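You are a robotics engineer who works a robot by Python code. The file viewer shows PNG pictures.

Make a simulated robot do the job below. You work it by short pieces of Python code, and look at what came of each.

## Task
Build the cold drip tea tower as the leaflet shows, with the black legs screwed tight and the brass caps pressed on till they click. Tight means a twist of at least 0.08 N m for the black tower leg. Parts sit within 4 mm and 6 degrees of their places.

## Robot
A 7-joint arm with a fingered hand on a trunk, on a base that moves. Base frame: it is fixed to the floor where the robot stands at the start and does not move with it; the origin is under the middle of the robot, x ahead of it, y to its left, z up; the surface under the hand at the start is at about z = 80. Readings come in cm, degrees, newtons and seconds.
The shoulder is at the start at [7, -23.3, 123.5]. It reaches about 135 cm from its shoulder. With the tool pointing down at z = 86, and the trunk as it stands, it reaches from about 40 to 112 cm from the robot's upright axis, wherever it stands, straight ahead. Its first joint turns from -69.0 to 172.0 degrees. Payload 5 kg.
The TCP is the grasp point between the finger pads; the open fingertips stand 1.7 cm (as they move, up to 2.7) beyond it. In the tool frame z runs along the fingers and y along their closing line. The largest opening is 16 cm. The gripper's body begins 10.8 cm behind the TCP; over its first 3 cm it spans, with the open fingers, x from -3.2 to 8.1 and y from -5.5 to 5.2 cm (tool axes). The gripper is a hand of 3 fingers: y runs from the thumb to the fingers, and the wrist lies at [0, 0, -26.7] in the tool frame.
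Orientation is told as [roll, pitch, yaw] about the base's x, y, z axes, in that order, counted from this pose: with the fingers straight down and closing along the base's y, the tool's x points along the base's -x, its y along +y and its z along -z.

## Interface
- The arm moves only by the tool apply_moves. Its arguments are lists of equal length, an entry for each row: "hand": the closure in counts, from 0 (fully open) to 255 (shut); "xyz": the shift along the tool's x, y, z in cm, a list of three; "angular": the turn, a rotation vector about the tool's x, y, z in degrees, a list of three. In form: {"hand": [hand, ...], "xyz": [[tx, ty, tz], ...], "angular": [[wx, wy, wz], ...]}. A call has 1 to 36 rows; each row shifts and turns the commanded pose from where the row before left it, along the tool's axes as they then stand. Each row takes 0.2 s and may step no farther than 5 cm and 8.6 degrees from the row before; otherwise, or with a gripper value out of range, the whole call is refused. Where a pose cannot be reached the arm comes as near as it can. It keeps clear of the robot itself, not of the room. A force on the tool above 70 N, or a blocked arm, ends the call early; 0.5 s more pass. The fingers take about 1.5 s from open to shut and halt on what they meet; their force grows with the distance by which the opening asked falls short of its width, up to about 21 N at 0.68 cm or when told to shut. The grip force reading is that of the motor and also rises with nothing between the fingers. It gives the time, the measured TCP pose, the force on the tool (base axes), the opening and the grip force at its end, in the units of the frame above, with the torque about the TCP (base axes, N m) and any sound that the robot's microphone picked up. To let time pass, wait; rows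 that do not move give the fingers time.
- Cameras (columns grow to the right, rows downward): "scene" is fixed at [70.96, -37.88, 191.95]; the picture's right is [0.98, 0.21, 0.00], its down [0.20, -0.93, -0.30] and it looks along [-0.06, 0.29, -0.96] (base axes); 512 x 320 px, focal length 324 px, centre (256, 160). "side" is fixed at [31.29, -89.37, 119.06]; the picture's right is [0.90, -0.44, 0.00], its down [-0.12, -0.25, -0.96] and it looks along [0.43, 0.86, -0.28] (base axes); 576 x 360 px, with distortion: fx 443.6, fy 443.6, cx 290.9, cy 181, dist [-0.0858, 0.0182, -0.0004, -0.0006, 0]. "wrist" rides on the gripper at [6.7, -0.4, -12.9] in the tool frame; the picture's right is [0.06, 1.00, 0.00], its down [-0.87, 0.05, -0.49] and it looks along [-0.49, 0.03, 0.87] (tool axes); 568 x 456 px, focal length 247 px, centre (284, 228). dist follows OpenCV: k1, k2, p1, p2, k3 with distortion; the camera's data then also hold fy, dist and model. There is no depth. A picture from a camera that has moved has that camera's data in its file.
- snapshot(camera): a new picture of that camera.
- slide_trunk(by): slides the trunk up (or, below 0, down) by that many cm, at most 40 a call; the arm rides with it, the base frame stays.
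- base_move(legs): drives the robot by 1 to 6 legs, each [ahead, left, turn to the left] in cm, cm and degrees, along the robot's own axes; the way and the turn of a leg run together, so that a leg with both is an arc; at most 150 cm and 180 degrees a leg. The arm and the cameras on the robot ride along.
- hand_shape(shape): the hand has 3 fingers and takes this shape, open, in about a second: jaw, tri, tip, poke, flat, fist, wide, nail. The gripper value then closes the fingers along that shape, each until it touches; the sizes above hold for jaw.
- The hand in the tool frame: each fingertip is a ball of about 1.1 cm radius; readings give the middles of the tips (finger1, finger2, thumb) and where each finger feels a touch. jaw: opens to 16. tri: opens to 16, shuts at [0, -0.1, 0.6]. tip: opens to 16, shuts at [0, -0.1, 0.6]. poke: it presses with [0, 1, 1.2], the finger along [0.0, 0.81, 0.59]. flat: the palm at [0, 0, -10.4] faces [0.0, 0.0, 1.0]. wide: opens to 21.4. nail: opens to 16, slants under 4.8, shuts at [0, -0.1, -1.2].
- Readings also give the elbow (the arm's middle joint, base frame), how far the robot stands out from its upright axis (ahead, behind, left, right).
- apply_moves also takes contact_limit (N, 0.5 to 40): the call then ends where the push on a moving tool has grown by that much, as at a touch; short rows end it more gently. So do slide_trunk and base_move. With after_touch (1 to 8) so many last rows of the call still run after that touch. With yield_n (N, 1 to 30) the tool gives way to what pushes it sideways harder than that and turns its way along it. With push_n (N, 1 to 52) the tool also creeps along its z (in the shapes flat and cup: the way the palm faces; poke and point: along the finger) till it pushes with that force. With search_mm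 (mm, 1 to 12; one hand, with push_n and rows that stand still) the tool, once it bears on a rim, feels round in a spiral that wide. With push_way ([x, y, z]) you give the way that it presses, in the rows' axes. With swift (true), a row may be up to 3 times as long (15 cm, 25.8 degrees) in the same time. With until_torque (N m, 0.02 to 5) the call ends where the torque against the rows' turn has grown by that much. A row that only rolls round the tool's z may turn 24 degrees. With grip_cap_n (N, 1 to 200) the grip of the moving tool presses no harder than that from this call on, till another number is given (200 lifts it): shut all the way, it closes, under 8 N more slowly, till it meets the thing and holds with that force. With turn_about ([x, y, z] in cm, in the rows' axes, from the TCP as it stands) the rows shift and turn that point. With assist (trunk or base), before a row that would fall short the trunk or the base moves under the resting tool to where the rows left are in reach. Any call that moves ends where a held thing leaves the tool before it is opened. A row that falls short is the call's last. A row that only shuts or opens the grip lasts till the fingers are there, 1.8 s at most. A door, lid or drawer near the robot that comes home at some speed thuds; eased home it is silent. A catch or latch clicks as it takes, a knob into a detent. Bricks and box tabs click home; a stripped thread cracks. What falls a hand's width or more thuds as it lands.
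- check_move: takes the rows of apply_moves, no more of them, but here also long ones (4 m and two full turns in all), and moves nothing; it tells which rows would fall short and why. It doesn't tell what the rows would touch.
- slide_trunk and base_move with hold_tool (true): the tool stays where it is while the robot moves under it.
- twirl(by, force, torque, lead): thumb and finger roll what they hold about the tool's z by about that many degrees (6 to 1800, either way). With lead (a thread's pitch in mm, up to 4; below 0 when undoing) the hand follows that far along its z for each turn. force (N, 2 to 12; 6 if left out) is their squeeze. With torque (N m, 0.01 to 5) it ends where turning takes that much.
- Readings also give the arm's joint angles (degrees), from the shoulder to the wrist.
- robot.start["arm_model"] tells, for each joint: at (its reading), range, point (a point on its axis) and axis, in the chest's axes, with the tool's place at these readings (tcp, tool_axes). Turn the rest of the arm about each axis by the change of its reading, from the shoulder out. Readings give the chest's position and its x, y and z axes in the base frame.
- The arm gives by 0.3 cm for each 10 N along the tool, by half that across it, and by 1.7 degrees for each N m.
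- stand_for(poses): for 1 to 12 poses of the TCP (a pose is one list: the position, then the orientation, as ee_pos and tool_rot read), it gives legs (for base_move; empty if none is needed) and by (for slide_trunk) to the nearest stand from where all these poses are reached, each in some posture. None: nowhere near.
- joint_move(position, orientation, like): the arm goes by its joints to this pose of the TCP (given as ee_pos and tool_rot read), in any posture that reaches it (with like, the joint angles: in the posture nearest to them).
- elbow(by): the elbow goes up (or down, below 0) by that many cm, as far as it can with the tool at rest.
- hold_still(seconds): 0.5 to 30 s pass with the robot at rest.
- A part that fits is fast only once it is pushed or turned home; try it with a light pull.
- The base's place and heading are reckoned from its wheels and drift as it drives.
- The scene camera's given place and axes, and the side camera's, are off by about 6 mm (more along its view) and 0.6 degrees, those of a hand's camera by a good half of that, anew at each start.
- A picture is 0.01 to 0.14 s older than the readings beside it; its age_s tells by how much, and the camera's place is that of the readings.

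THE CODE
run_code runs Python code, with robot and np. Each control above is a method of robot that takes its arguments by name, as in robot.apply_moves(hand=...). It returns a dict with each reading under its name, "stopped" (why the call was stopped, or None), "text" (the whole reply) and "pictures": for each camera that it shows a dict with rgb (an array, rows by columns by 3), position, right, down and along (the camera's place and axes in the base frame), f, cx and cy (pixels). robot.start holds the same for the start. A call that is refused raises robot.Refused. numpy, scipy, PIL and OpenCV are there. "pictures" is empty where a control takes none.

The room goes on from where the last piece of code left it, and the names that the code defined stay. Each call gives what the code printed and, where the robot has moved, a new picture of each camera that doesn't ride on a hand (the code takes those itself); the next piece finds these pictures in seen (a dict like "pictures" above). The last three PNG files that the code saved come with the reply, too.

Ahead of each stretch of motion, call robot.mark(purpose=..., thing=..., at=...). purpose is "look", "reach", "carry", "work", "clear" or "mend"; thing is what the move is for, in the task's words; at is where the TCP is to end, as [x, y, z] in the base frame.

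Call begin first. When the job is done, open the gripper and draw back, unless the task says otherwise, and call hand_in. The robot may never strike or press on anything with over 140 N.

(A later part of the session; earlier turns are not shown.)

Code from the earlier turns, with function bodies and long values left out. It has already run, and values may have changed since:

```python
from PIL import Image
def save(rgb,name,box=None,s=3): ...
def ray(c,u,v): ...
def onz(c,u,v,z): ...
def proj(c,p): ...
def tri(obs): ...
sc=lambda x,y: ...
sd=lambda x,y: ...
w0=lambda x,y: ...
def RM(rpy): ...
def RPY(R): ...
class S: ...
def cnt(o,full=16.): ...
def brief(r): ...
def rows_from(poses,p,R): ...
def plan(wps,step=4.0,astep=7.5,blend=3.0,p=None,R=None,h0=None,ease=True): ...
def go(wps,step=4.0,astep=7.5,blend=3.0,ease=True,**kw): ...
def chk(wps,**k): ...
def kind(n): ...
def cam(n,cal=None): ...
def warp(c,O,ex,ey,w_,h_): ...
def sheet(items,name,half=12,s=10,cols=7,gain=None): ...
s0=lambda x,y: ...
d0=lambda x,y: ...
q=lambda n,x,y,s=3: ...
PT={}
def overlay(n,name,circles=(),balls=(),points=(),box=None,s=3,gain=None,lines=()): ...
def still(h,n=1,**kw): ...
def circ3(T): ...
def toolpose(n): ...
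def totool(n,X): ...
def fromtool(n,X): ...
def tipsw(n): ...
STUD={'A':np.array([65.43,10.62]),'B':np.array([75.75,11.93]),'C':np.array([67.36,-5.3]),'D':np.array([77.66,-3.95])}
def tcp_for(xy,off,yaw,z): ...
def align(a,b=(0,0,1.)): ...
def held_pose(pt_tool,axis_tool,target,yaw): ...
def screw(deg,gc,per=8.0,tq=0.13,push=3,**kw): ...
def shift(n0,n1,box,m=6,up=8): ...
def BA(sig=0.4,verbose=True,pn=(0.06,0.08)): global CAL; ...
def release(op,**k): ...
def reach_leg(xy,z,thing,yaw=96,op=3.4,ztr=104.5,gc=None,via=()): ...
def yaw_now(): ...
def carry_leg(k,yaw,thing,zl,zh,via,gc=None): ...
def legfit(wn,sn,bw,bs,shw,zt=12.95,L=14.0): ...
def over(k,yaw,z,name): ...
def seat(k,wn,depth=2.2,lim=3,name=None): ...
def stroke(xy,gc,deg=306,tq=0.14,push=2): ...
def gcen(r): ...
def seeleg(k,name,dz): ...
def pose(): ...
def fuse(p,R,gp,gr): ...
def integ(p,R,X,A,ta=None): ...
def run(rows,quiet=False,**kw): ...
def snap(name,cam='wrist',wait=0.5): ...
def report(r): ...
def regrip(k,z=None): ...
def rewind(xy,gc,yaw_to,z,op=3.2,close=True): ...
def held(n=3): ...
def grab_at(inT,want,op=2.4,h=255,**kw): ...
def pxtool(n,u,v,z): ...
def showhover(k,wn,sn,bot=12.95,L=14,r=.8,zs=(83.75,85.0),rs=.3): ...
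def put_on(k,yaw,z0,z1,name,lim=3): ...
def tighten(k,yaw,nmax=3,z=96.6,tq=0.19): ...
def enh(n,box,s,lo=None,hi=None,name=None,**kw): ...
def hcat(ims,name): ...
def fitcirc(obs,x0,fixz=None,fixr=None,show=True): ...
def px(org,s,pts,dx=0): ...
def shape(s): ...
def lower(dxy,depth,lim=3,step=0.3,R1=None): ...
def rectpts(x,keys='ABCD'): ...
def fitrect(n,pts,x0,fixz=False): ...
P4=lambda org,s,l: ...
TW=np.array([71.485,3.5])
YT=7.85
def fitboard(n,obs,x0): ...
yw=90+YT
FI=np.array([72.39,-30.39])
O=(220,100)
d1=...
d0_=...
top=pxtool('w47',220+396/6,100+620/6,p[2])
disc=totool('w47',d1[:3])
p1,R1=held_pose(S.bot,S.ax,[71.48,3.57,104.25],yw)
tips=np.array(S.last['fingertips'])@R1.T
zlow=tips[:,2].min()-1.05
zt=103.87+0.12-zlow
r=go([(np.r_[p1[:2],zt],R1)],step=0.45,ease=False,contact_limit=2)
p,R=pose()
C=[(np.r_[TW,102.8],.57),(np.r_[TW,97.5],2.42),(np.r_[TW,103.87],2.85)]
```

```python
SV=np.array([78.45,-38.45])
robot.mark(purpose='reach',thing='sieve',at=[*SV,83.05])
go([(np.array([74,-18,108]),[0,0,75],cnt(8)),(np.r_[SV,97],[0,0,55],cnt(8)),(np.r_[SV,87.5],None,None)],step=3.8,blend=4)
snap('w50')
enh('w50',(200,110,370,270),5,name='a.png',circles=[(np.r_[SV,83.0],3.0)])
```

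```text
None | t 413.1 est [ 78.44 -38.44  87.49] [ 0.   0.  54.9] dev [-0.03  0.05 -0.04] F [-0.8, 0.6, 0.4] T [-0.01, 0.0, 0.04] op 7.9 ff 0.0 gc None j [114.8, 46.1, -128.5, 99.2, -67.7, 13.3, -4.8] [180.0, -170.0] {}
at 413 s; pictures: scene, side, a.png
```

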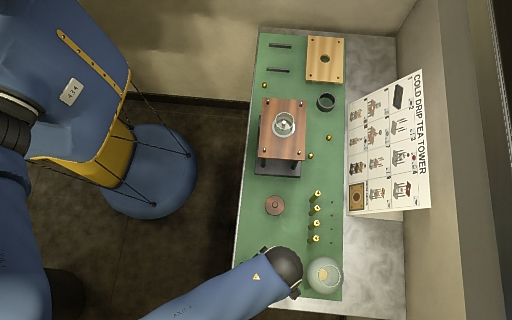

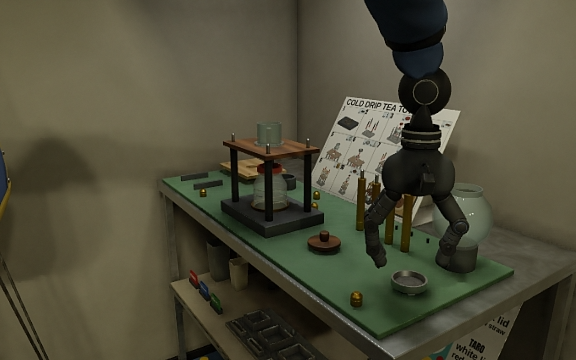

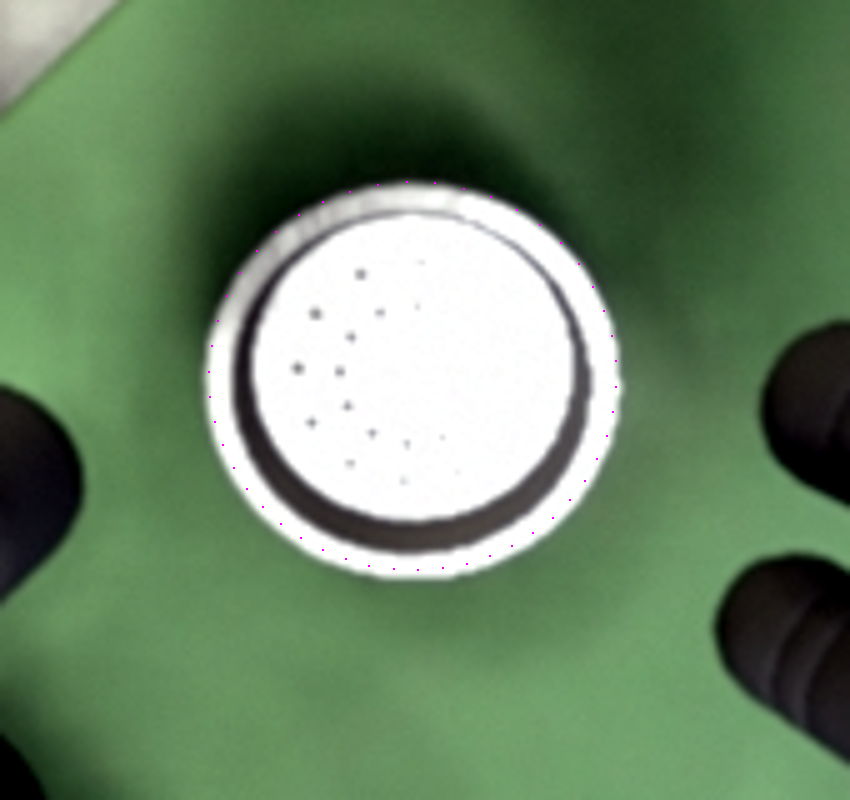

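```python
SV=onz(cam('w50'),200+413/5,110+383/5,83.0)[:2]; 
sv=fitcirc({'w50':px((200,110),5,[(204,378),(622,385),(412,181),(412,581)])},[*SV,83,3.0],fixz=83.0); SV=sv[:2]
tg=tcp_for(SV,(0,0.1),55,83.05)
go([(tg,[0,0,55],cnt(7.2))],step=2.0,quiet=True)
r=still(255,grip_cap_n=8); print(r['fingertips'],r.get('touch'))
snap('w51'); S.off=totool('w51',[*SV,83])[:2]; print(S.off)
a=enh('w51',(180,120,390,320),3.5,circles=[(np.r_[SV,83.0],3.05)])
if gcen(r) is not None:
    p,R=pose(); tg=tcp_for(TW+[0,0.04],S.off,yw,106.6)
    robot.mark(purpose='carry',thing='sieve',at=[*tg[:2].round(1),105.1])
    go([(np.r_[p[:2],92],R),(np.array([74,-17,108]),[0,0,80]),(np.r_[tg[:2],108.3],[0,0,yw]),(tg,None)],step=3.4,blend=3)
    snap('w52'); snap('side52','side',0)
    C=[(fromtool('w52',[*S.off,0.05]),3.05),(np.r_[TW,103.87],2.85),(np.r_[TW,99.35],3.55)]
    hcat([a,enh('w52',(180,110,390,320),3.5,circles=C),enh('side52',(245,100,295,160),9,circles=C)],'a.png')
```

```text
[ 78.49 -38.37  83.     3.1 ] res [-0.1 -0.1  0.1  0.1]
None | t 415.6 est [ 78.55 -38.46  83.05] [ 0.  0. 55.] dev [-0.12 -0.04  0.  ] F [-0.91, 0.75, 2.55] T [-0.01, -0.05, 0.01] op 5.23 ff 7.7 gc [0.56 0.04] j [110.7, 46.2, -127.4, 98.0, -66.2, 10.9, -5.4] [180.0, -170.0] {}
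[[1.5, 3.94, 0.7], [-1.47, 3.84, 0.75], [-0.06, -3.67, 0.5]] [[1.36, 3.4, 1.26], [-1.11, 3.06, 0.87], [0.1, -3.38, 1.05]]
[-0.01  0.07]
None | t 420.0 est [ 71.61   3.55 106.59] [ 0.  -0.  97.8] dev [ 0.18  0.03 -0.02] F [0.5, 0.0, -0.4] T [-0.01, -0.02, 0.01] op 5.09 ff 8.5 gc [0.01 0.45] j [124.4, 15.1, -113.6, 103.2, -69.1, 29.0, -11.3] [180.0, -170.0] {}
at 420 s; pictures: scene, side, a.png
```

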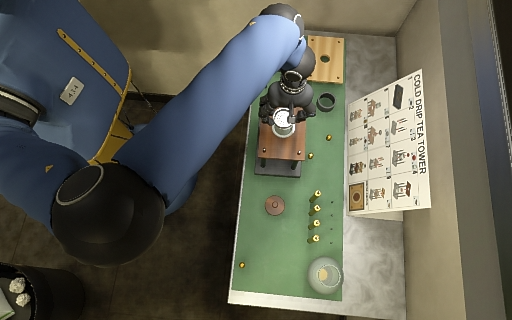

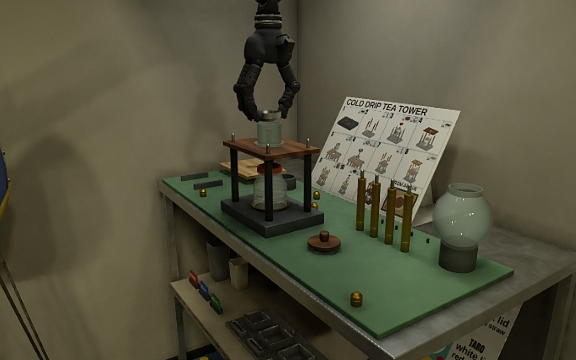

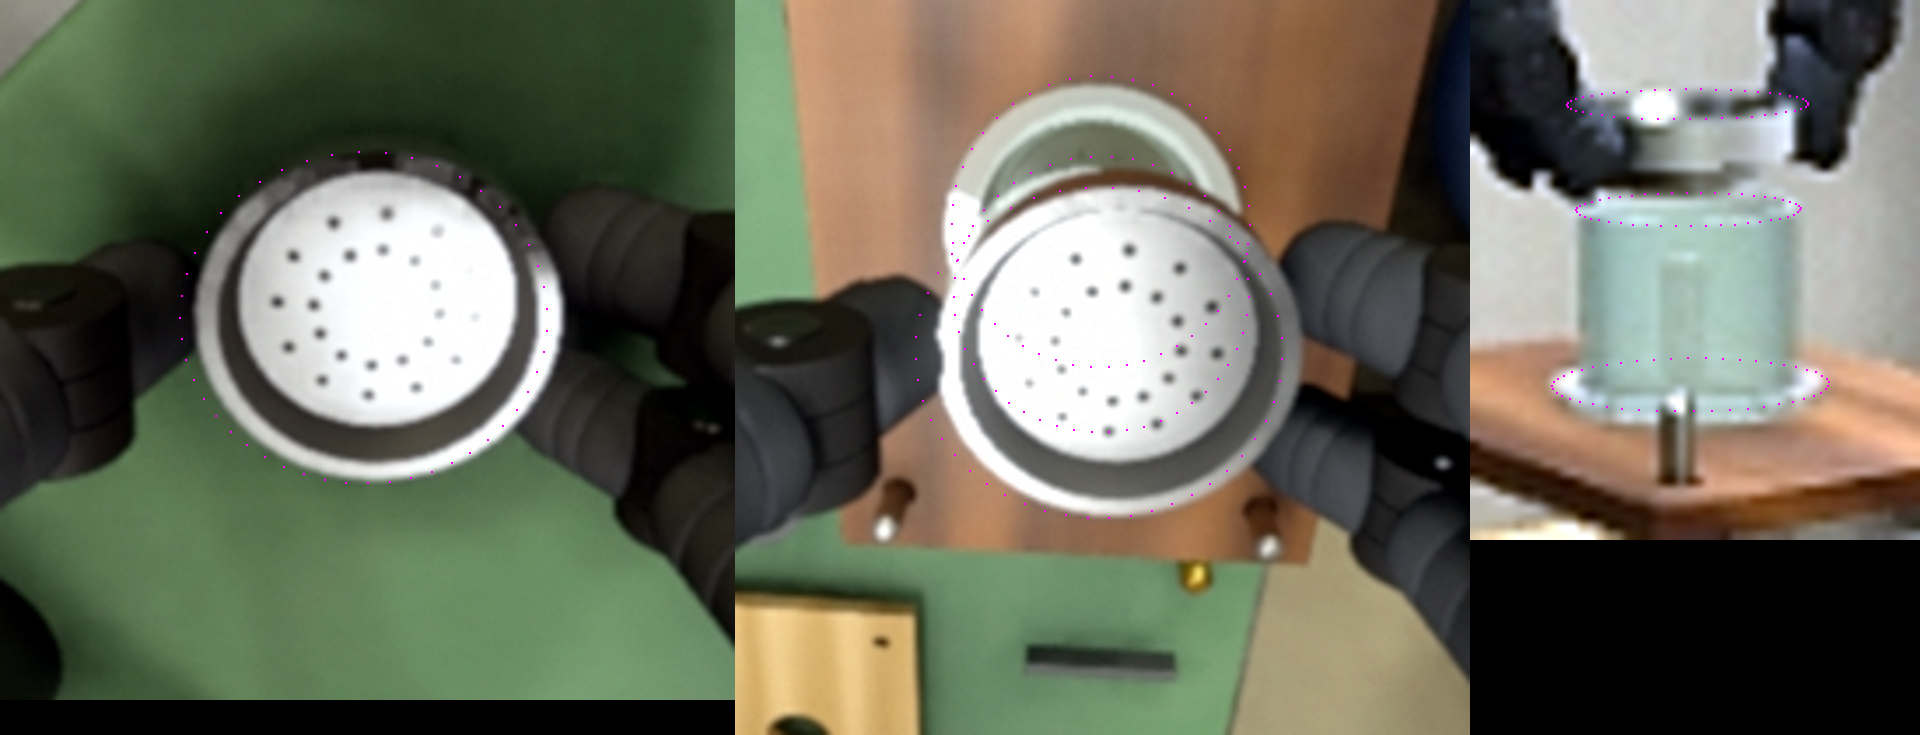

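```python
p,R=pose(); O=(180,110)
a=fitcirc({'w52':px(O,3.5,[(938,345),(1303,350),(1120,186),(1115,517),(990,470),(1250,465)],735)},[*TW,p[2]-.1,3.05],fixz=p[2]-0.1)
ch=fitcirc({'w52':px(O,3.5,[(1092,84),(944,235),(1240,205),(985,130),(1200,127)],735)},[*TW,99.35,3.55],fixz=99.35)
d=ch[:2]-a[:2]; print(d); S.off=totool('w52',a[:3])[:2]
r=lower(d,2.1,lim=2.5)
snap('w53'); snap('side53','side',0); print(fromtool('w53',[*S.off,0.1]))
C=[(fromtool('w53',[*S.off,0.1]),3.05),(np.r_[TW,103.87],2.85),(np.r_[TW,99.35],3.55)]
hcat([enh('w53',(180,110,390,320),3,circles=C),enh('side53',(245,100,295,160),10,circles=C)],'a.png')
```

```text
[ 71.18   3.49 106.49   3.05] res [-0.2  0.   0.1  0.2  0.2 -0.2]
[71.62  3.72 99.35  3.57] res [ 0.   0.1 -0.1 -0.2  0.2]
[0.44 0.23]
stopped in row 8: the force on the tool changed by as much as was asked; the commanded pose now lies on the row's line, as far along as the tool got | t 422.1 est [ 72.     3.8  105.15] [ 0.1 -0.  97.7] dev [-0.09  0.07  0.66] F [0.4, -0.3, 1.9] T [0.02, 0.01, 0.02] op 5.09 ff 8.3 gc [0.08 0.35] j [123.2, 14.8, -113.9, 102.8, -68.7, 27.9, -11.3] [180.0, -170.0] {}
[ 71.59   3.75 105.05]
at 422 s; pictures: scene, side, a.png
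```

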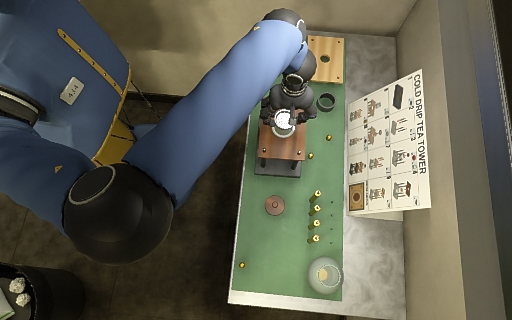

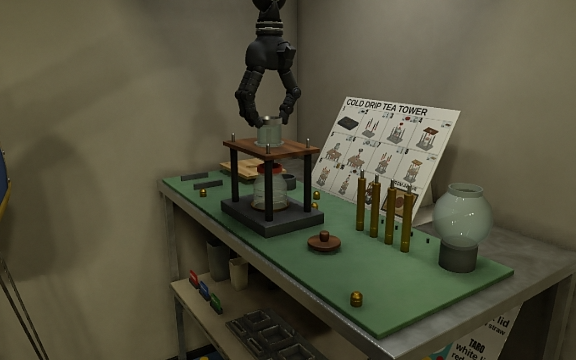

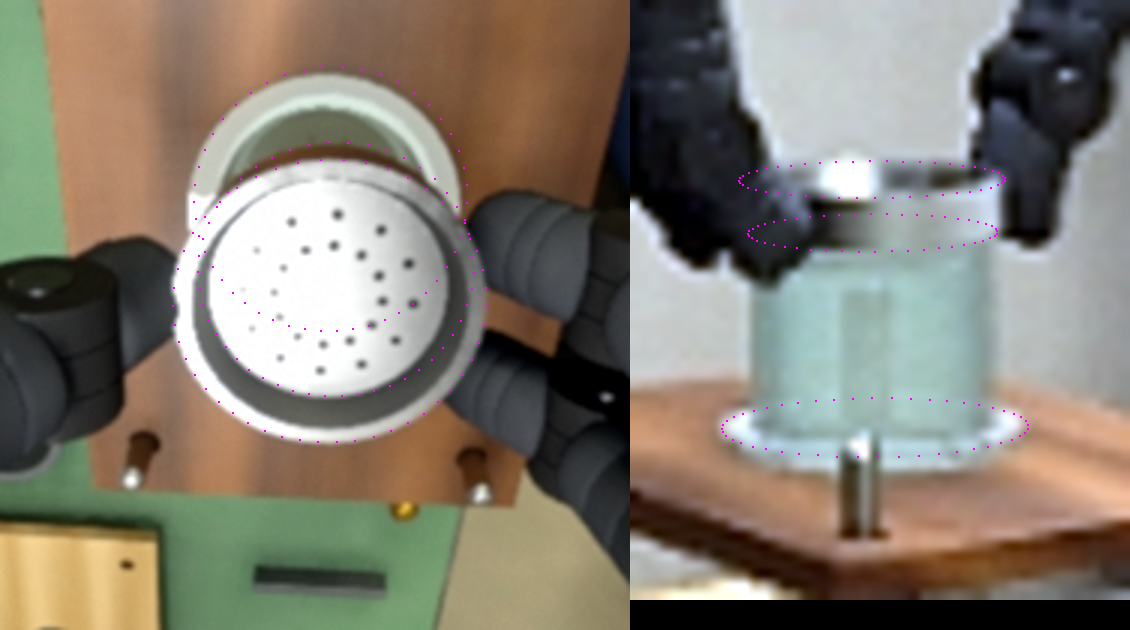

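```python
chk([([72,3.8,109],[0,0,96]),([86,-13,103],[0,0,96]),([86,-13,118],[0,0,96]),([65.2,10.7,118],[0,0,96]),([65.2,10.7,110],[0,0,96])])
p,R=pose(); robot.mark(purpose='clear',thing='sieve',at=[p[0],p[1],109])
release(7.4)
GB=np.array([0.0,0.28,0.5]); yw=96
tg=tcp_for(PT['r1'],GB,yw,92.4)
robot.mark(purpose='reach',thing='brass leg',at=tg.round(1).tolist())
go([(np.r_[p[:2],109.5],R,cnt(7.4)),(np.r_[tg[:2]+[-1,1],107],[0,0,yw],cnt(3.4)),(tg+[0,0,6],None,None),(tg,None,None)],step=3.2,blend=2)
def seebrass(n,k):
    snap(n); print(totool(n,PT[k]))
    overlay(n,'a.png',circles=[(PT[k],.85),(np.r_[PT[k][:2],81.1],.85)],box=(250,140,330,265),s=6,gain=1.0)
seebrass('w54','r1')
```

```text
every row is in reach
fingertips at the last pose, as now bent (base frame): [[61.5, 8.8, 109.4], [61.1, 11.8, 109.4], [68.7, 11.1, 109.5]]
None | t 426.7 est [ 86.43 -12.93  92.42] [ 0. -0. 96.] dev [ 0.04 -0.03  0.06] F [0.2, -0.4, -0.5] T [-0.03, 0.01, 0.0] op 3.44 ff 0.1 gc None j [114.8, 21.3, -126.4, 88.4, -63.9, 23.3, -31.0] [210.0, -150.0] {}
[-0.02  0.28 -0.65]
at 427 s; pictures: scene, side, a.png
```

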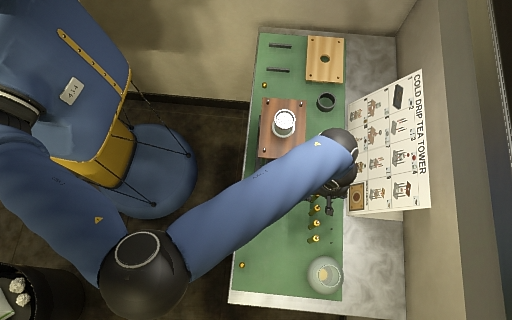

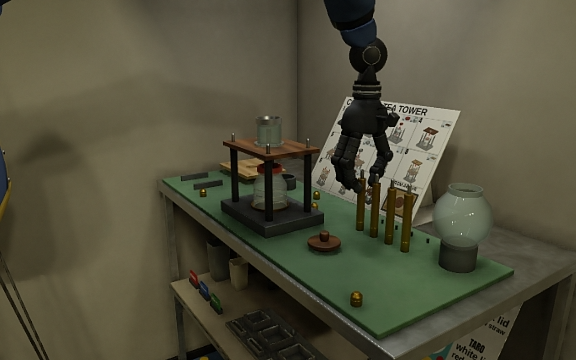

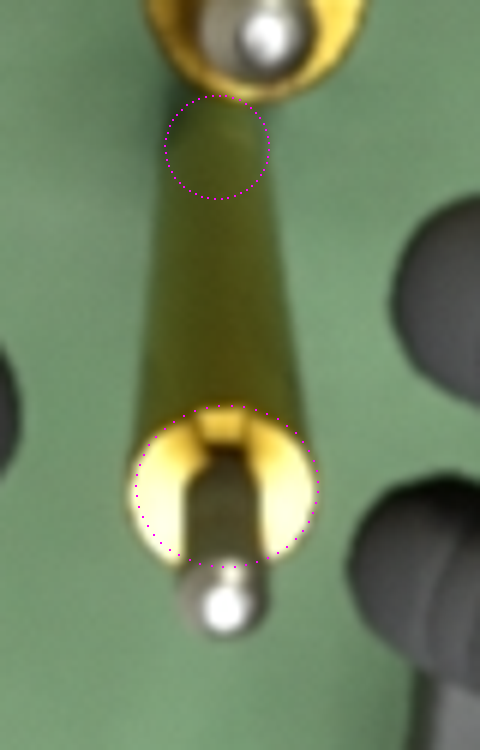

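```python
inT=pxtool('w54',250+223/6,140+490/6,93.1); print(inT)
r=grab_at(inT,(0.0,0.27),grip_cap_n=12); print(r['fingertips'])
TW=np.array([71.5,3.56]); PIN=dict(zip('ABCD',rectpts([*TW,100.7,YT])[:,:2])); STUD.update(PIN)
def carry_brass(k,zl=118,zh=116,via=()):
    p,R=pose(); tg=tcp_for(PIN[k],GB,yw,zh)
    robot.mark(purpose='carry',thing='brass leg',at=[*tg[:2].round(1),110.2])
    u=(tg[:2]-p[:2]); u/=np.linalg.norm(u)
    return go([(np.r_[p[:2],min(zl-3,108)],R),(np.r_[p[:2]+2.5*u,zl],[0,0,yw]),*via,(np.r_[tg[:2],zl],None),(tg,None)],step=3.5,blend=2.5)
def showbrass(k,wn,sn,bot=11.3):
    snap(wn); snap(sn,'side',0); gc=gcen(S.last); gc=GB[:2] if gc is None else gc
    C=[(np.r_[PIN[k],100.7],.38),(np.r_[PIN[k],98.88],.46),(fromtool(wn,[*gc,bot]),.85),(fromtool(wn,[*gc,bot-12]),.85)]
    a=overlay(wn,None,circles=C,box=(250,130,330,255),s=8,gain=.9)
    u,v=proj(cam(sn),np.r_[PIN[k],100.7]).round().astype(int)
    b=overlay(sn,None,circles=C,box=(u-20,v-87,u+20,v+13),s=10,gain=.55); print('wrist box 250,130 x8; side box',u-20,v-87,'x10 at col 640')
    Image.fromarray(np.hstack([np.array(a),np.array(b)])).save('a.png')
if gcen(r) is not None:
    carry_brass('A'); showbrass('A','w55','side55')
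```

```text
[-0.02  0.24 -0.67]
None | t 429.3 est [ 86.44 -12.94  92.46] [ 0.   0.  96.1] dev [-0.01 -0.1   0.09] F [-0.9, -1.5, 1.3] T [0.0, 0.0, 0.02] op 0.69 ff 12.2 gc [0.17 0.54] j [114.9, 21.3, -126.3, 88.5, -64.0, 23.4, -30.9] [210.0, -150.0] {}
[[1.48, 1.52, 0.57], [-1.5, 1.19, 0.65], [0.03, -1.25, 0.4]]
None | t 434.1 est [ 65.56  10.85 116.01] [-0. -0. 96.] dev [0.1  0.15 0.03] F [-0.9, 0.1, -0.4] T [-0.03, -0.01, -0.01] op 0.63 ff 11.9 gc [0.13 0.54] j [131.7, 9.9, -108.6, 103.2, -69.9, 37.3, -2.9] [170.0, -180.0] {}
wrist box 250,130 x8; side box 213 47 x10 at col 640
at 434 s; pictures: scene, side, a.png
```

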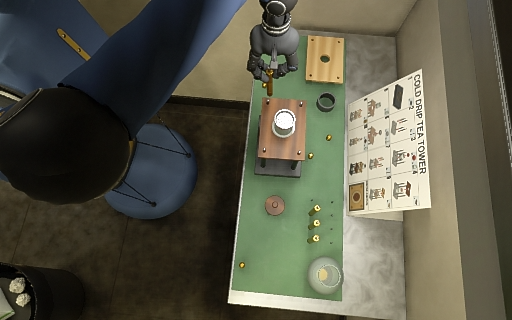

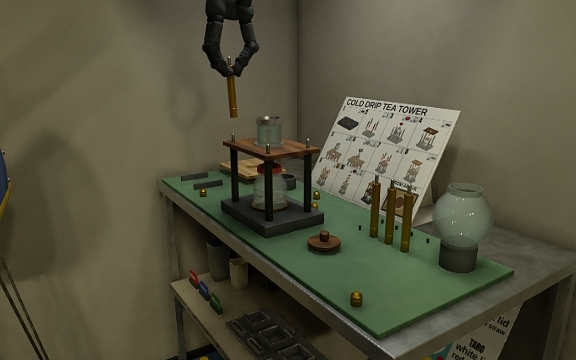

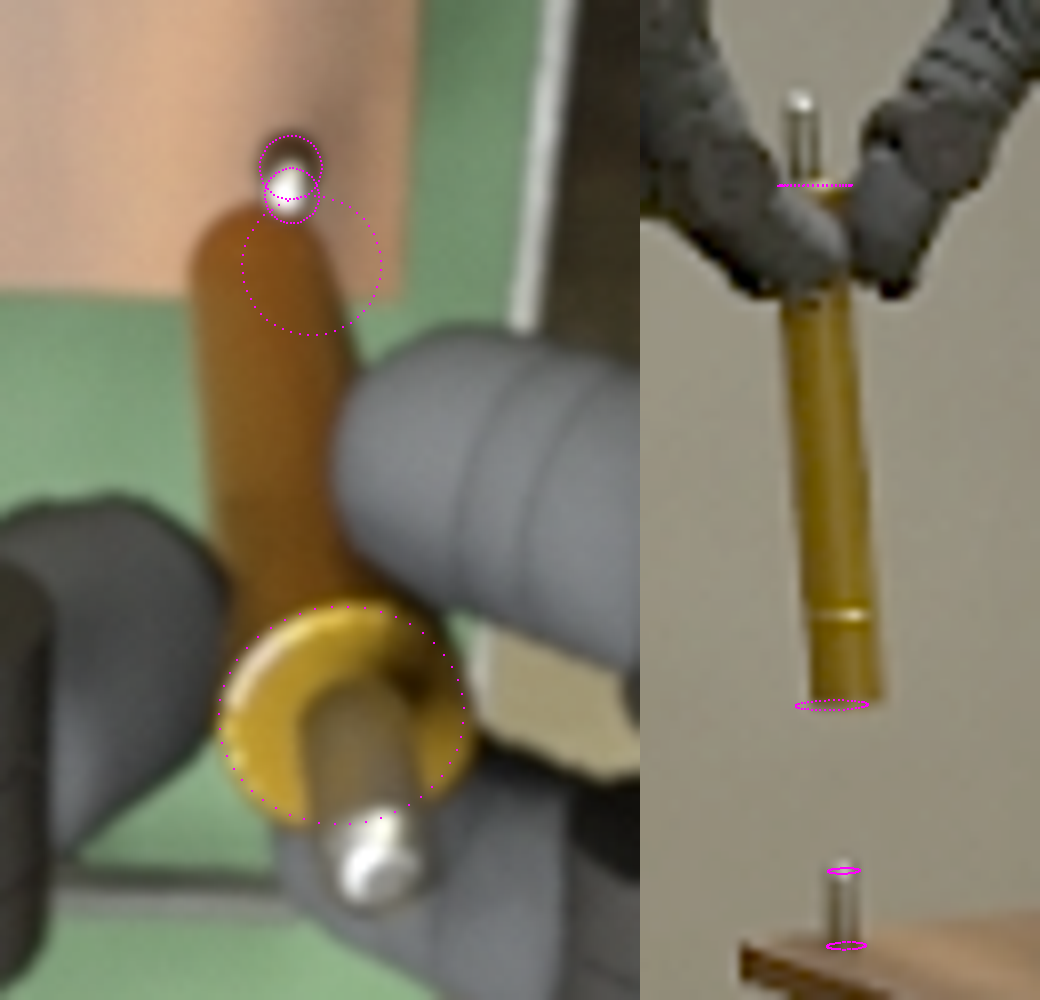

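```python
legfit('w55','side55',(282.4,164.4),(233.9,117.4),(293.5,219.25),zt=11.33,L=12)
STUD['A']=onz(cam('w55'),250+290/8,130+191/8,100.7)[:2]; print(STUD['A'],PIN['A'])
r=put_on('A',yw,101.5,98.5,'w56',lim=4)
```

```text
tri bottom [-0.05 -0.05 11.34] [0.05, 0.05]
bot [-0.02 -0.1  11.34] sh [ 0.15  0.59 -0.66] tilt 3.3516518630688528
[65.29 10.71] [65.26 10.77]
dev [-0.07  0.19 -0.08]
stopped in row 10: the force on the tool changed by as much as was asked; the commanded pose now lies on the row's line, as far along as the tool got | t 437.9 est [ 65.8   10.89 110.07] [ 3.2  0.8 96. ] dev [-0.07 -0.06  0.25] F [0.0, 0.1, 0.6] T [0.0, 0.01, -0.01] op 0.72 ff 12.0 gc [0.16 0.54] j [127.6, 8.9, -110.6, 103.0, -68.6, 35.8, -2.8] [170.0, -180.0] {}
foot [65.25 10.7  98.75] target [65.29 10.71]
at 438 s; pictures: scene, side, a.png
```

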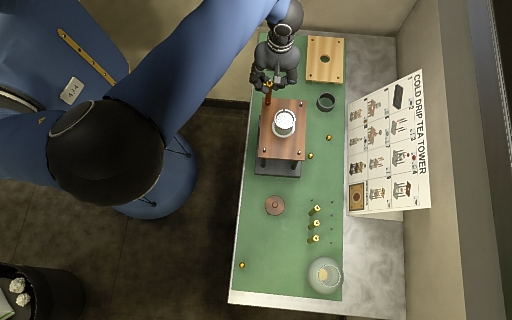

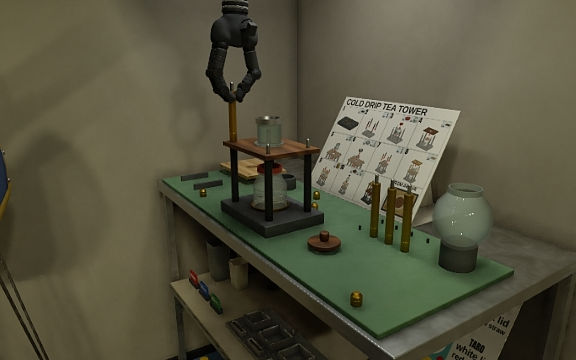

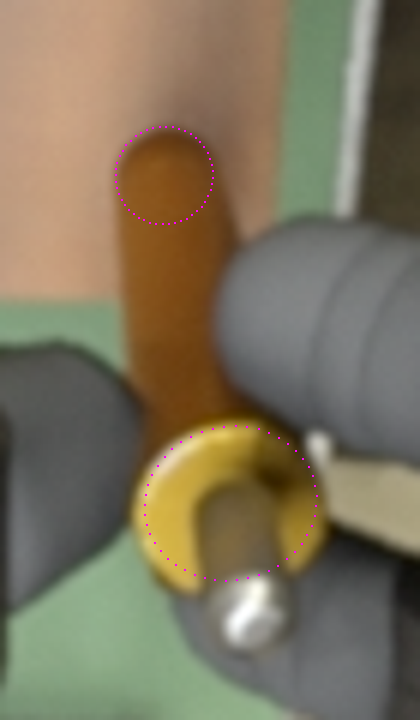

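```python
def next_brass(k,n,via=()):
    p,R=pose(); robot.mark(purpose='clear',thing='brass leg',at=[p[0],p[1],116.5])
    release(3.4)
    tg=tcp_for(PT[k],GB,yw,92.4)
    robot.mark(purpose='reach',thing='brass leg',at=tg.round(1).tolist())
    go([(np.r_[p[:2],117],R,cnt(3.4)),*via,(np.r_[tg[:2]+[-1,1],110],[0,0,yw],cnt(3.4)),(tg+[0,0,7],None,None),(tg,None,None)],step=3.6,blend=2)
    seebrass(n,k)
next_brass('r2','w57')
snap('side57','side',0)
overlay('side57','b.png',circles=[(np.r_[PIN['A'],110.88],.85),(np.r_[PIN['A'],98.88],.85),(np.r_[PIN['A'],112.9],.38)],box=(212,70,292,155),s=9,gain=.6)
```

```text
None | t 443.1 est [ 86.97 -17.47  92.42] [ 0. -0. 96.] dev [-0.03 -0.17  0.06] F [0.8, -0.1, 0.4] T [0.01, 0.01, -0.01] op 3.53 ff 0.1 gc None j [114.6, 24.9, -126.2, 88.1, -65.4, 22.7, -34.8] [210.0, -140.0] {}
[-0.07  0.26 -0.75]
at 443 s; pictures: scene, side, a.png, b.png
```

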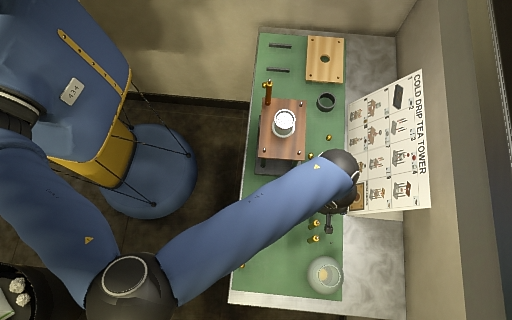

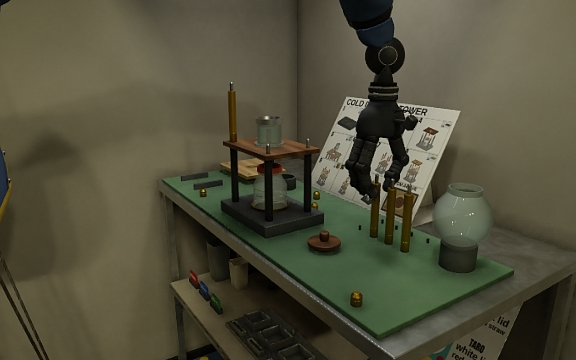

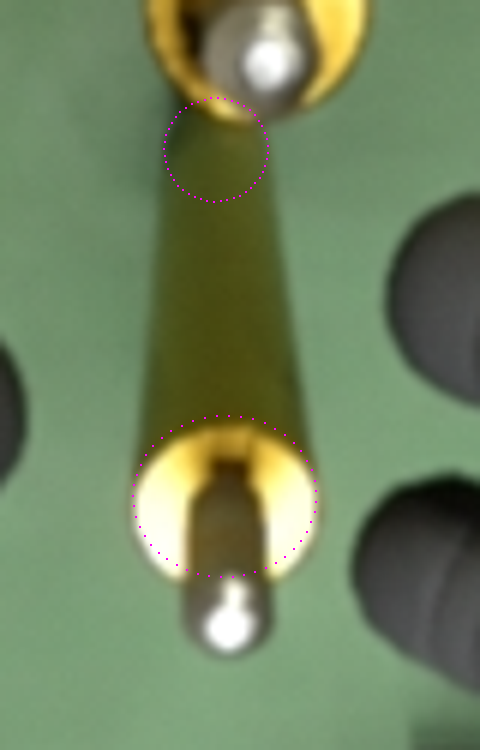

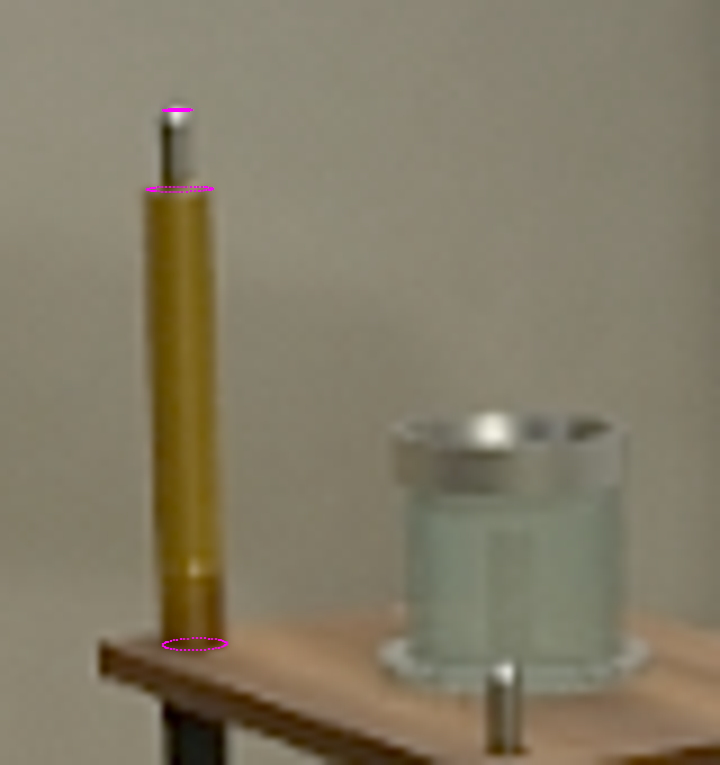

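```python
inT=pxtool('w57',250+226/6,140+508/6,93.1); print(inT)
r=grab_at(inT,(-0.07,0.38),grip_cap_n=12); print(r['fingertips'])
if gcen(r) is not None:
    carry_brass('B',zl=116.3,zh=116,via=[(np.array([82,4,116.3]),None)]); showbrass('B','w58','side58')
```

```text
[-0.19  0.28 -0.7 ]
None | t 445.4 est [ 87.05 -17.37  92.41] [ 0.  -0.1 96. ] dev [-0.   -0.06  0.02] F [-0.2, -0.7, -0.8] T [-0.02, 0.01, 0.01] op 0.66 ff 7.9 gc [-0.16  0.42] j [114.6, 24.8, -126.2, 88.0, -65.4, 22.8, -34.8] [210.0, -140.0] {}
[[1.55, 0.9, 0.49], [-1.45, 1.49, 0.6], [-0.12, -1.4, 0.47]]
None | t 449.4 est [ 75.86  12.21 116.01] [-0. -0. 96.] dev [ 0.06 -0.04  0.03] F [-0.1, -0.2, -0.3] T [0.01, -0.01, 0.02] op 0.5 ff 11.9 gc [-0.17  0.37] j [130.2, 4.4, -115.3, 87.6, -70.4, 40.6, -14.6] [190.0, -180.0] {}
wrist box 250,130 x8; side box 250 43 x10 at col 640
at 449 s; pictures: scene, side, a.png
```

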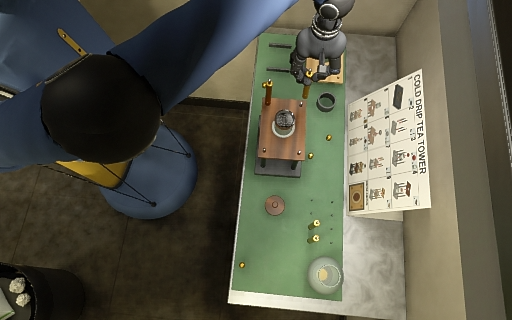

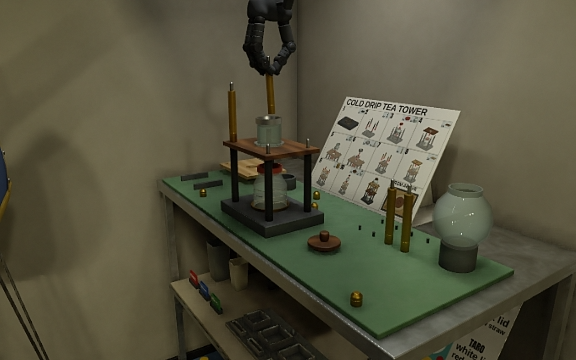

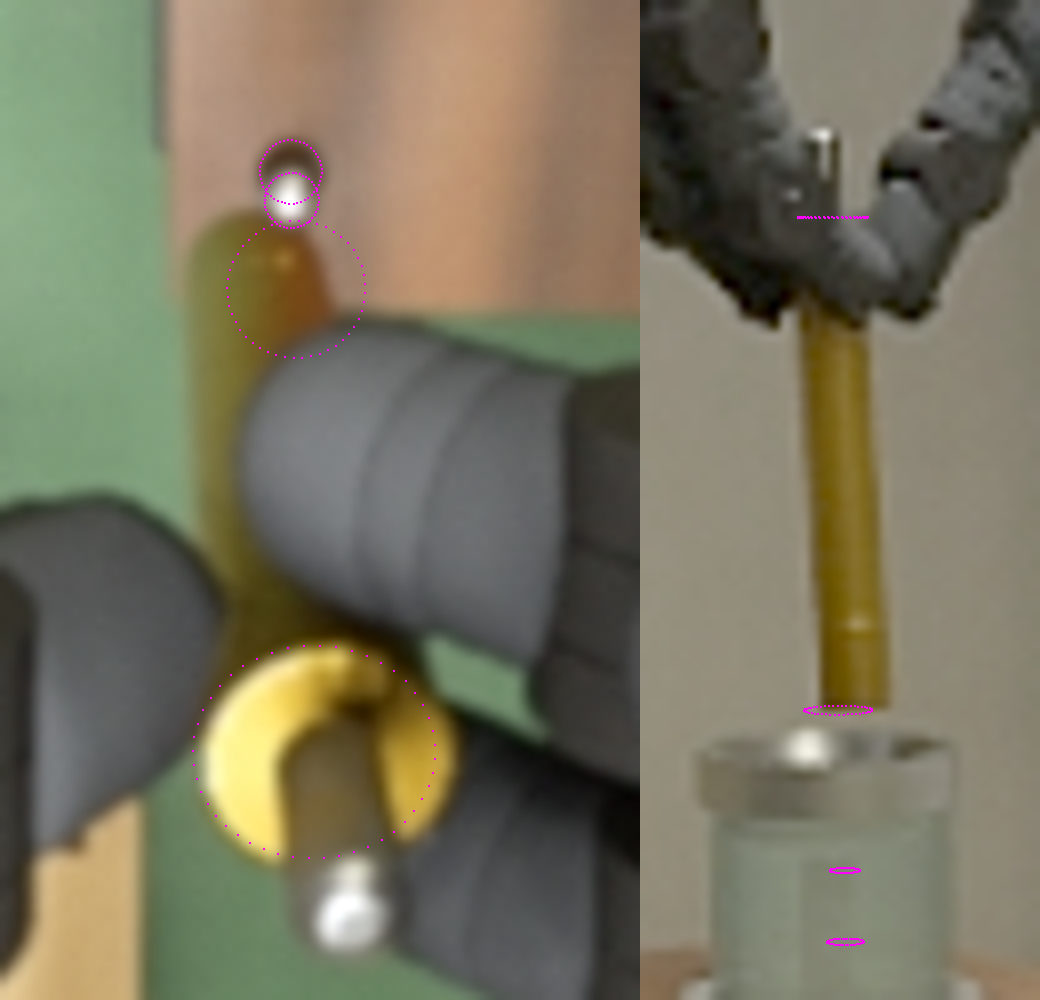

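```python
legfit('w58','side58',(250+257/8,130+278/8),(250+21.6,43+70.8),(250+329/8,130+756/8),zt=11.3,L=12)
STUD['B']=onz(cam('w58'),250+290/8,130+199/8,100.7)[:2]; print(STUD['B'],PIN['B'])
r=put_on('B',yw,101.5,98.5,'w59',lim=4)
ft=fromtool('w59',S.bot)
if ft[2]<99.0 and np.hypot(*r['force'][:2])<3:
    next_brass('r3','w60')
```

```text
tri bottom [-0.05 -0.1  11.27] [0.03, 0.03]
bot [-0.04 -0.12 11.28] sh [-0.16  0.48 -0.72] tilt 2.90482412240364
[75.59 12.18] [75.56 12.2 ]
dev [0.11 0.04 0.  ]
stopped in row 11: the force on the tool changed by as much as was asked; the commanded pose now lies on the row's line, as far along as the tool got | t 453.7 est [ 76.04  12.04 110.12] [ 2.8 -0.5 95.9] dev [ 0.01 -0.09  0.34] F [0.6, 0.5, 1.0] T [0.01, 0.01, -0.01] op 0.57 ff 11.7 gc [-0.12  0.43] j [125.6, 4.7, -115.9, 88.0, -69.2, 38.8, -14.0] [190.0, -180.0] {}
foot [75.57 12.14 98.83] target [75.59 12.18]
None | t 459.1 est [ 87.53 -21.89  92.39] [ 0. -0. 96.] dev [ 0.   -0.08 -0.04] F [-0.1, 0.0, 1.3] T [-0.02, -0.03, -0.01] op 3.34 ff 0.0 gc None j [114.7, 27.6, -127.1, 87.4, -66.0, 22.5, -38.6] [210.0, -140.0] {}
[-0.01  0.25 -0.9 ]
at 459 s; pictures: scene, side, a.png
```

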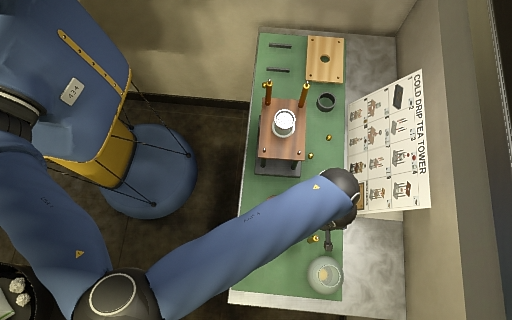

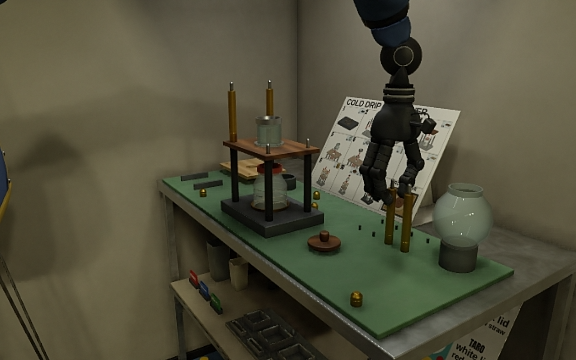

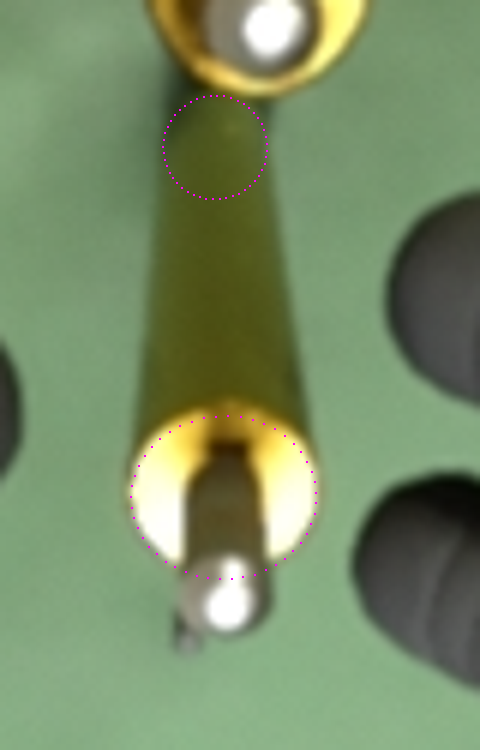

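```python
inT=pxtool('w60',250+226/6,140+486/6,93.1); print(inT)
r=grab_at(inT,(-0.04,0.33),grip_cap_n=12); print(r['fingertips'])
def carry_brass2(k,zh=115.5):
    p,R=pose(); tg=tcp_for(PIN[k],GB,yw,zh); u=(tg[:2]-p[:2])
    robot.mark(purpose='carry',thing='brass leg',at=[*tg[:2].round(1),110.2])
    return go([(np.r_[p[:2],107.5],R),(np.r_[p[:2]+0.5*u,zh],[0,0,yw]),(tg,None)],step=3.5,blend=4)
if gcen(r) is not None:
    carry_brass2('C'); showbrass('C','w61','side61')
```

```text
[ 0.07  0.26 -0.75]
None | t 460.7 est [ 87.58 -21.94  92.33] [ 0.   0.  96.1] dev [ 0.01  0.11 -0.07] F [0.7, 0.2, 0.5] T [0.0, 0.02, -0.02] op 0.77 ff 7.9 gc [0.12 0.22] j [114.7, 27.6, -127.1, 87.3, -66.0, 22.6, -38.7] [210.0, -140.0] {}
[[1.47, 1.29, 0.6], [-1.52, 1.09, 0.54], [0.03, -1.61, 0.43]]
None | t 464.0 est [ 67.72  -5.04 115.54] [-0.  0. 96.] dev [-0.01  0.01  0.13] F [-0.3, 0.1, -1.2] T [0.01, 0.02, 0.02] op 0.66 ff 12.0 gc [0.14 0.36] j [135.5, 23.0, -116.5, 110.0, -69.4, 36.1, -12.2] [180.0, -170.0] {}
wrist box 250,130 x8; side box 248 58 x10 at col 640
at 464 s; pictures: scene, side, a.png
```

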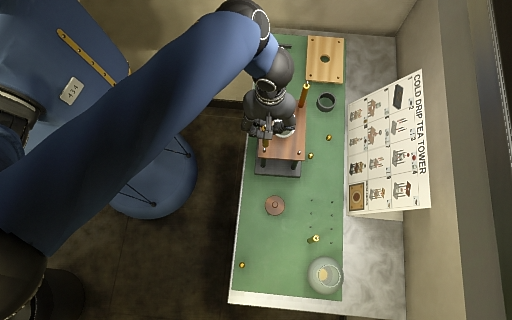

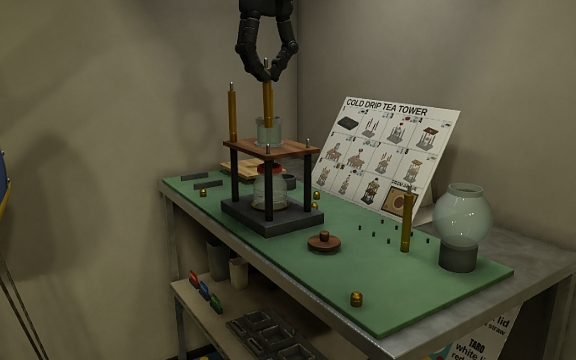

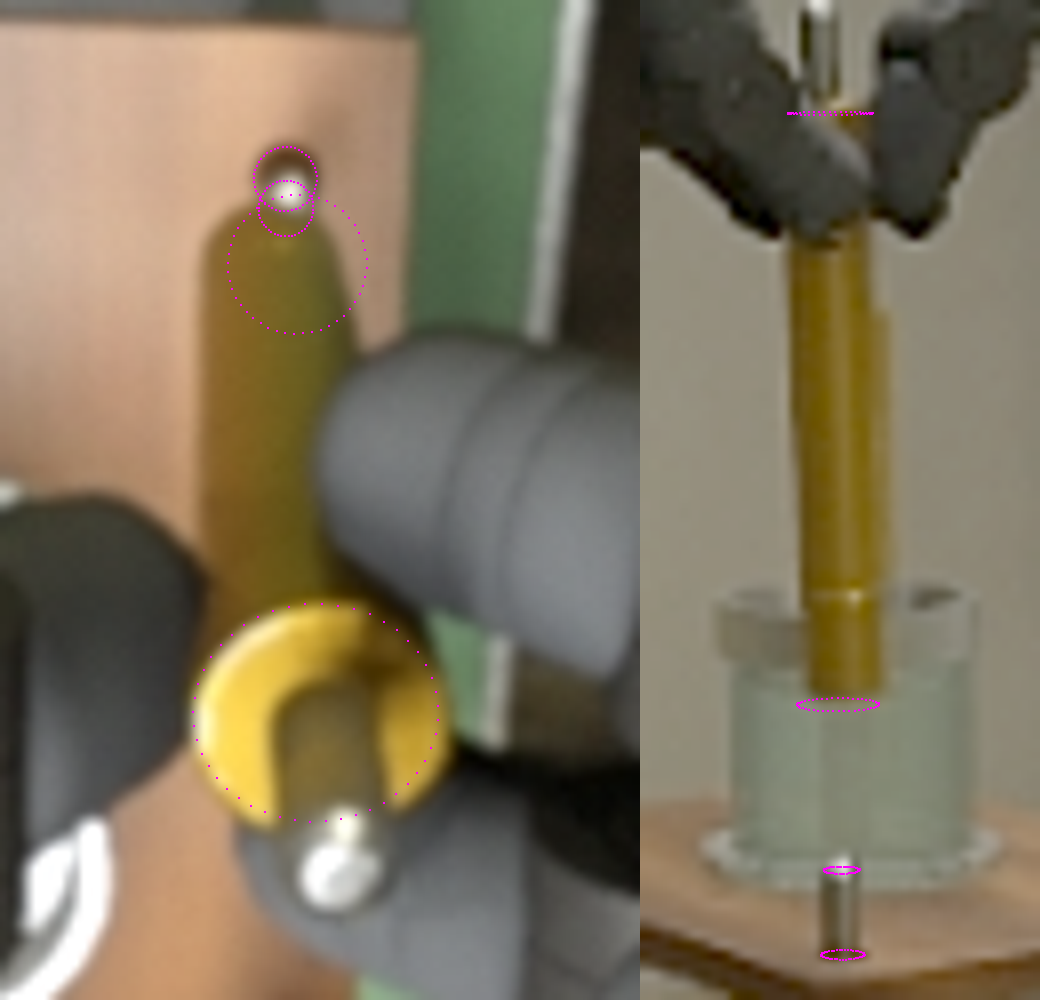

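```python
legfit('w61','side61',(250+269/8,130+274/8),(248+20.6,58+69.0),(250+322/8,130+716/8),zt=11.2,L=12)
STUD['C']=onz(cam('w61'),250+288/8,130+204/8,100.7)[:2]; print(STUD['C'],PIN['C'])
r=put_on('C',yw,101.5,98.5,'w62',lim=4)
ft=fromtool('w62',S.bot)
if ft[2]<99.0 and np.hypot(*r['force'][:2])<3:
    next_brass('r4','w63')
```

```text
tri bottom [ 0.05  0.06 11.04] [0.05, 0.05]
bot [ 0.06  0.02 11.12] sh [ 0.24  0.39 -0.88] tilt 1.9687835666457003
[67.43 -5.14] [67.44 -5.08]
dev [0.03 0.14 0.1 ]
stopped in row 4: the force on the tool changed by as much as was asked; the commanded pose now lies on the row's line, as far along as the tool got | t 466.5 est [ 67.77  -4.94 112.06] [ 1.8  0.8 96. ] dev [ 0.01 -0.2   2.45] F [-0.6, 0.3, -1.2] T [-0.02, -0.03, -0.01] op 0.61 ff 12.5 gc [0.1  0.43] j [133.1, 22.1, -117.8, 110.0, -68.4, 35.2, -11.8] [180.0, -170.0] {}
foot [ 67.4   -5.14 100.97] target [67.43 -5.14]
at 466 s; pictures: scene, side, a.png
```

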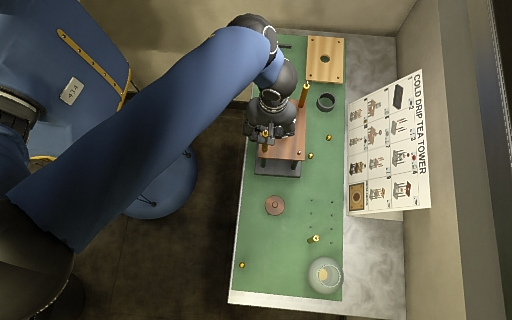

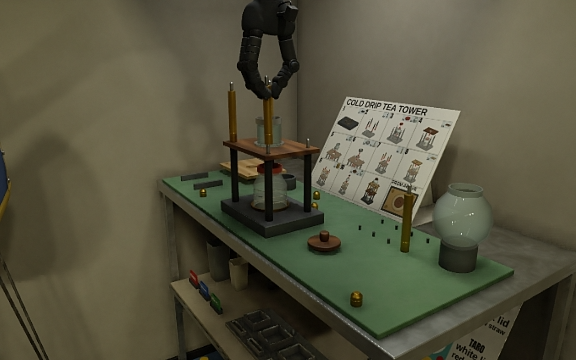

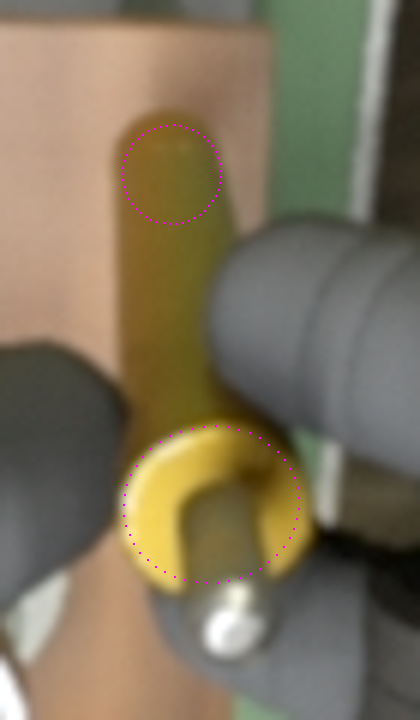

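```python
snap('side62','side',0)
c61=onz(cam('w61'),250+418/8,130+34/8,98.88); c62=onz(cam('w62'),255+271/6,135+24/6,98.88); h61=onz(cam('w61'),250+287/8,130+178/8,98.88)
pin62=h61+(c62-c61); f62=onz(cam('w62'),255+166/6,135+161/6,100.95); print(c61,c62,h61,'pin',pin62,'foot',f62)
hcat([enh('w62',(262,130,310,185),12,circles=[(f62,.85),(np.r_[pin62[:2],100.95],.85)]),enh('side62',(255,130,283,160),20,circles=[(f62,.85),(np.r_[pin62[:2],99],.4)])],'a.png')
```

```text
[65.94 -7.37 98.88] [66.03 -7.41 98.88] [67.42 -5.1  98.88] pin [67.51 -5.14 98.88] foot [ 67.53  -5.35 100.95]
at 466 s; pictures: a.png
```

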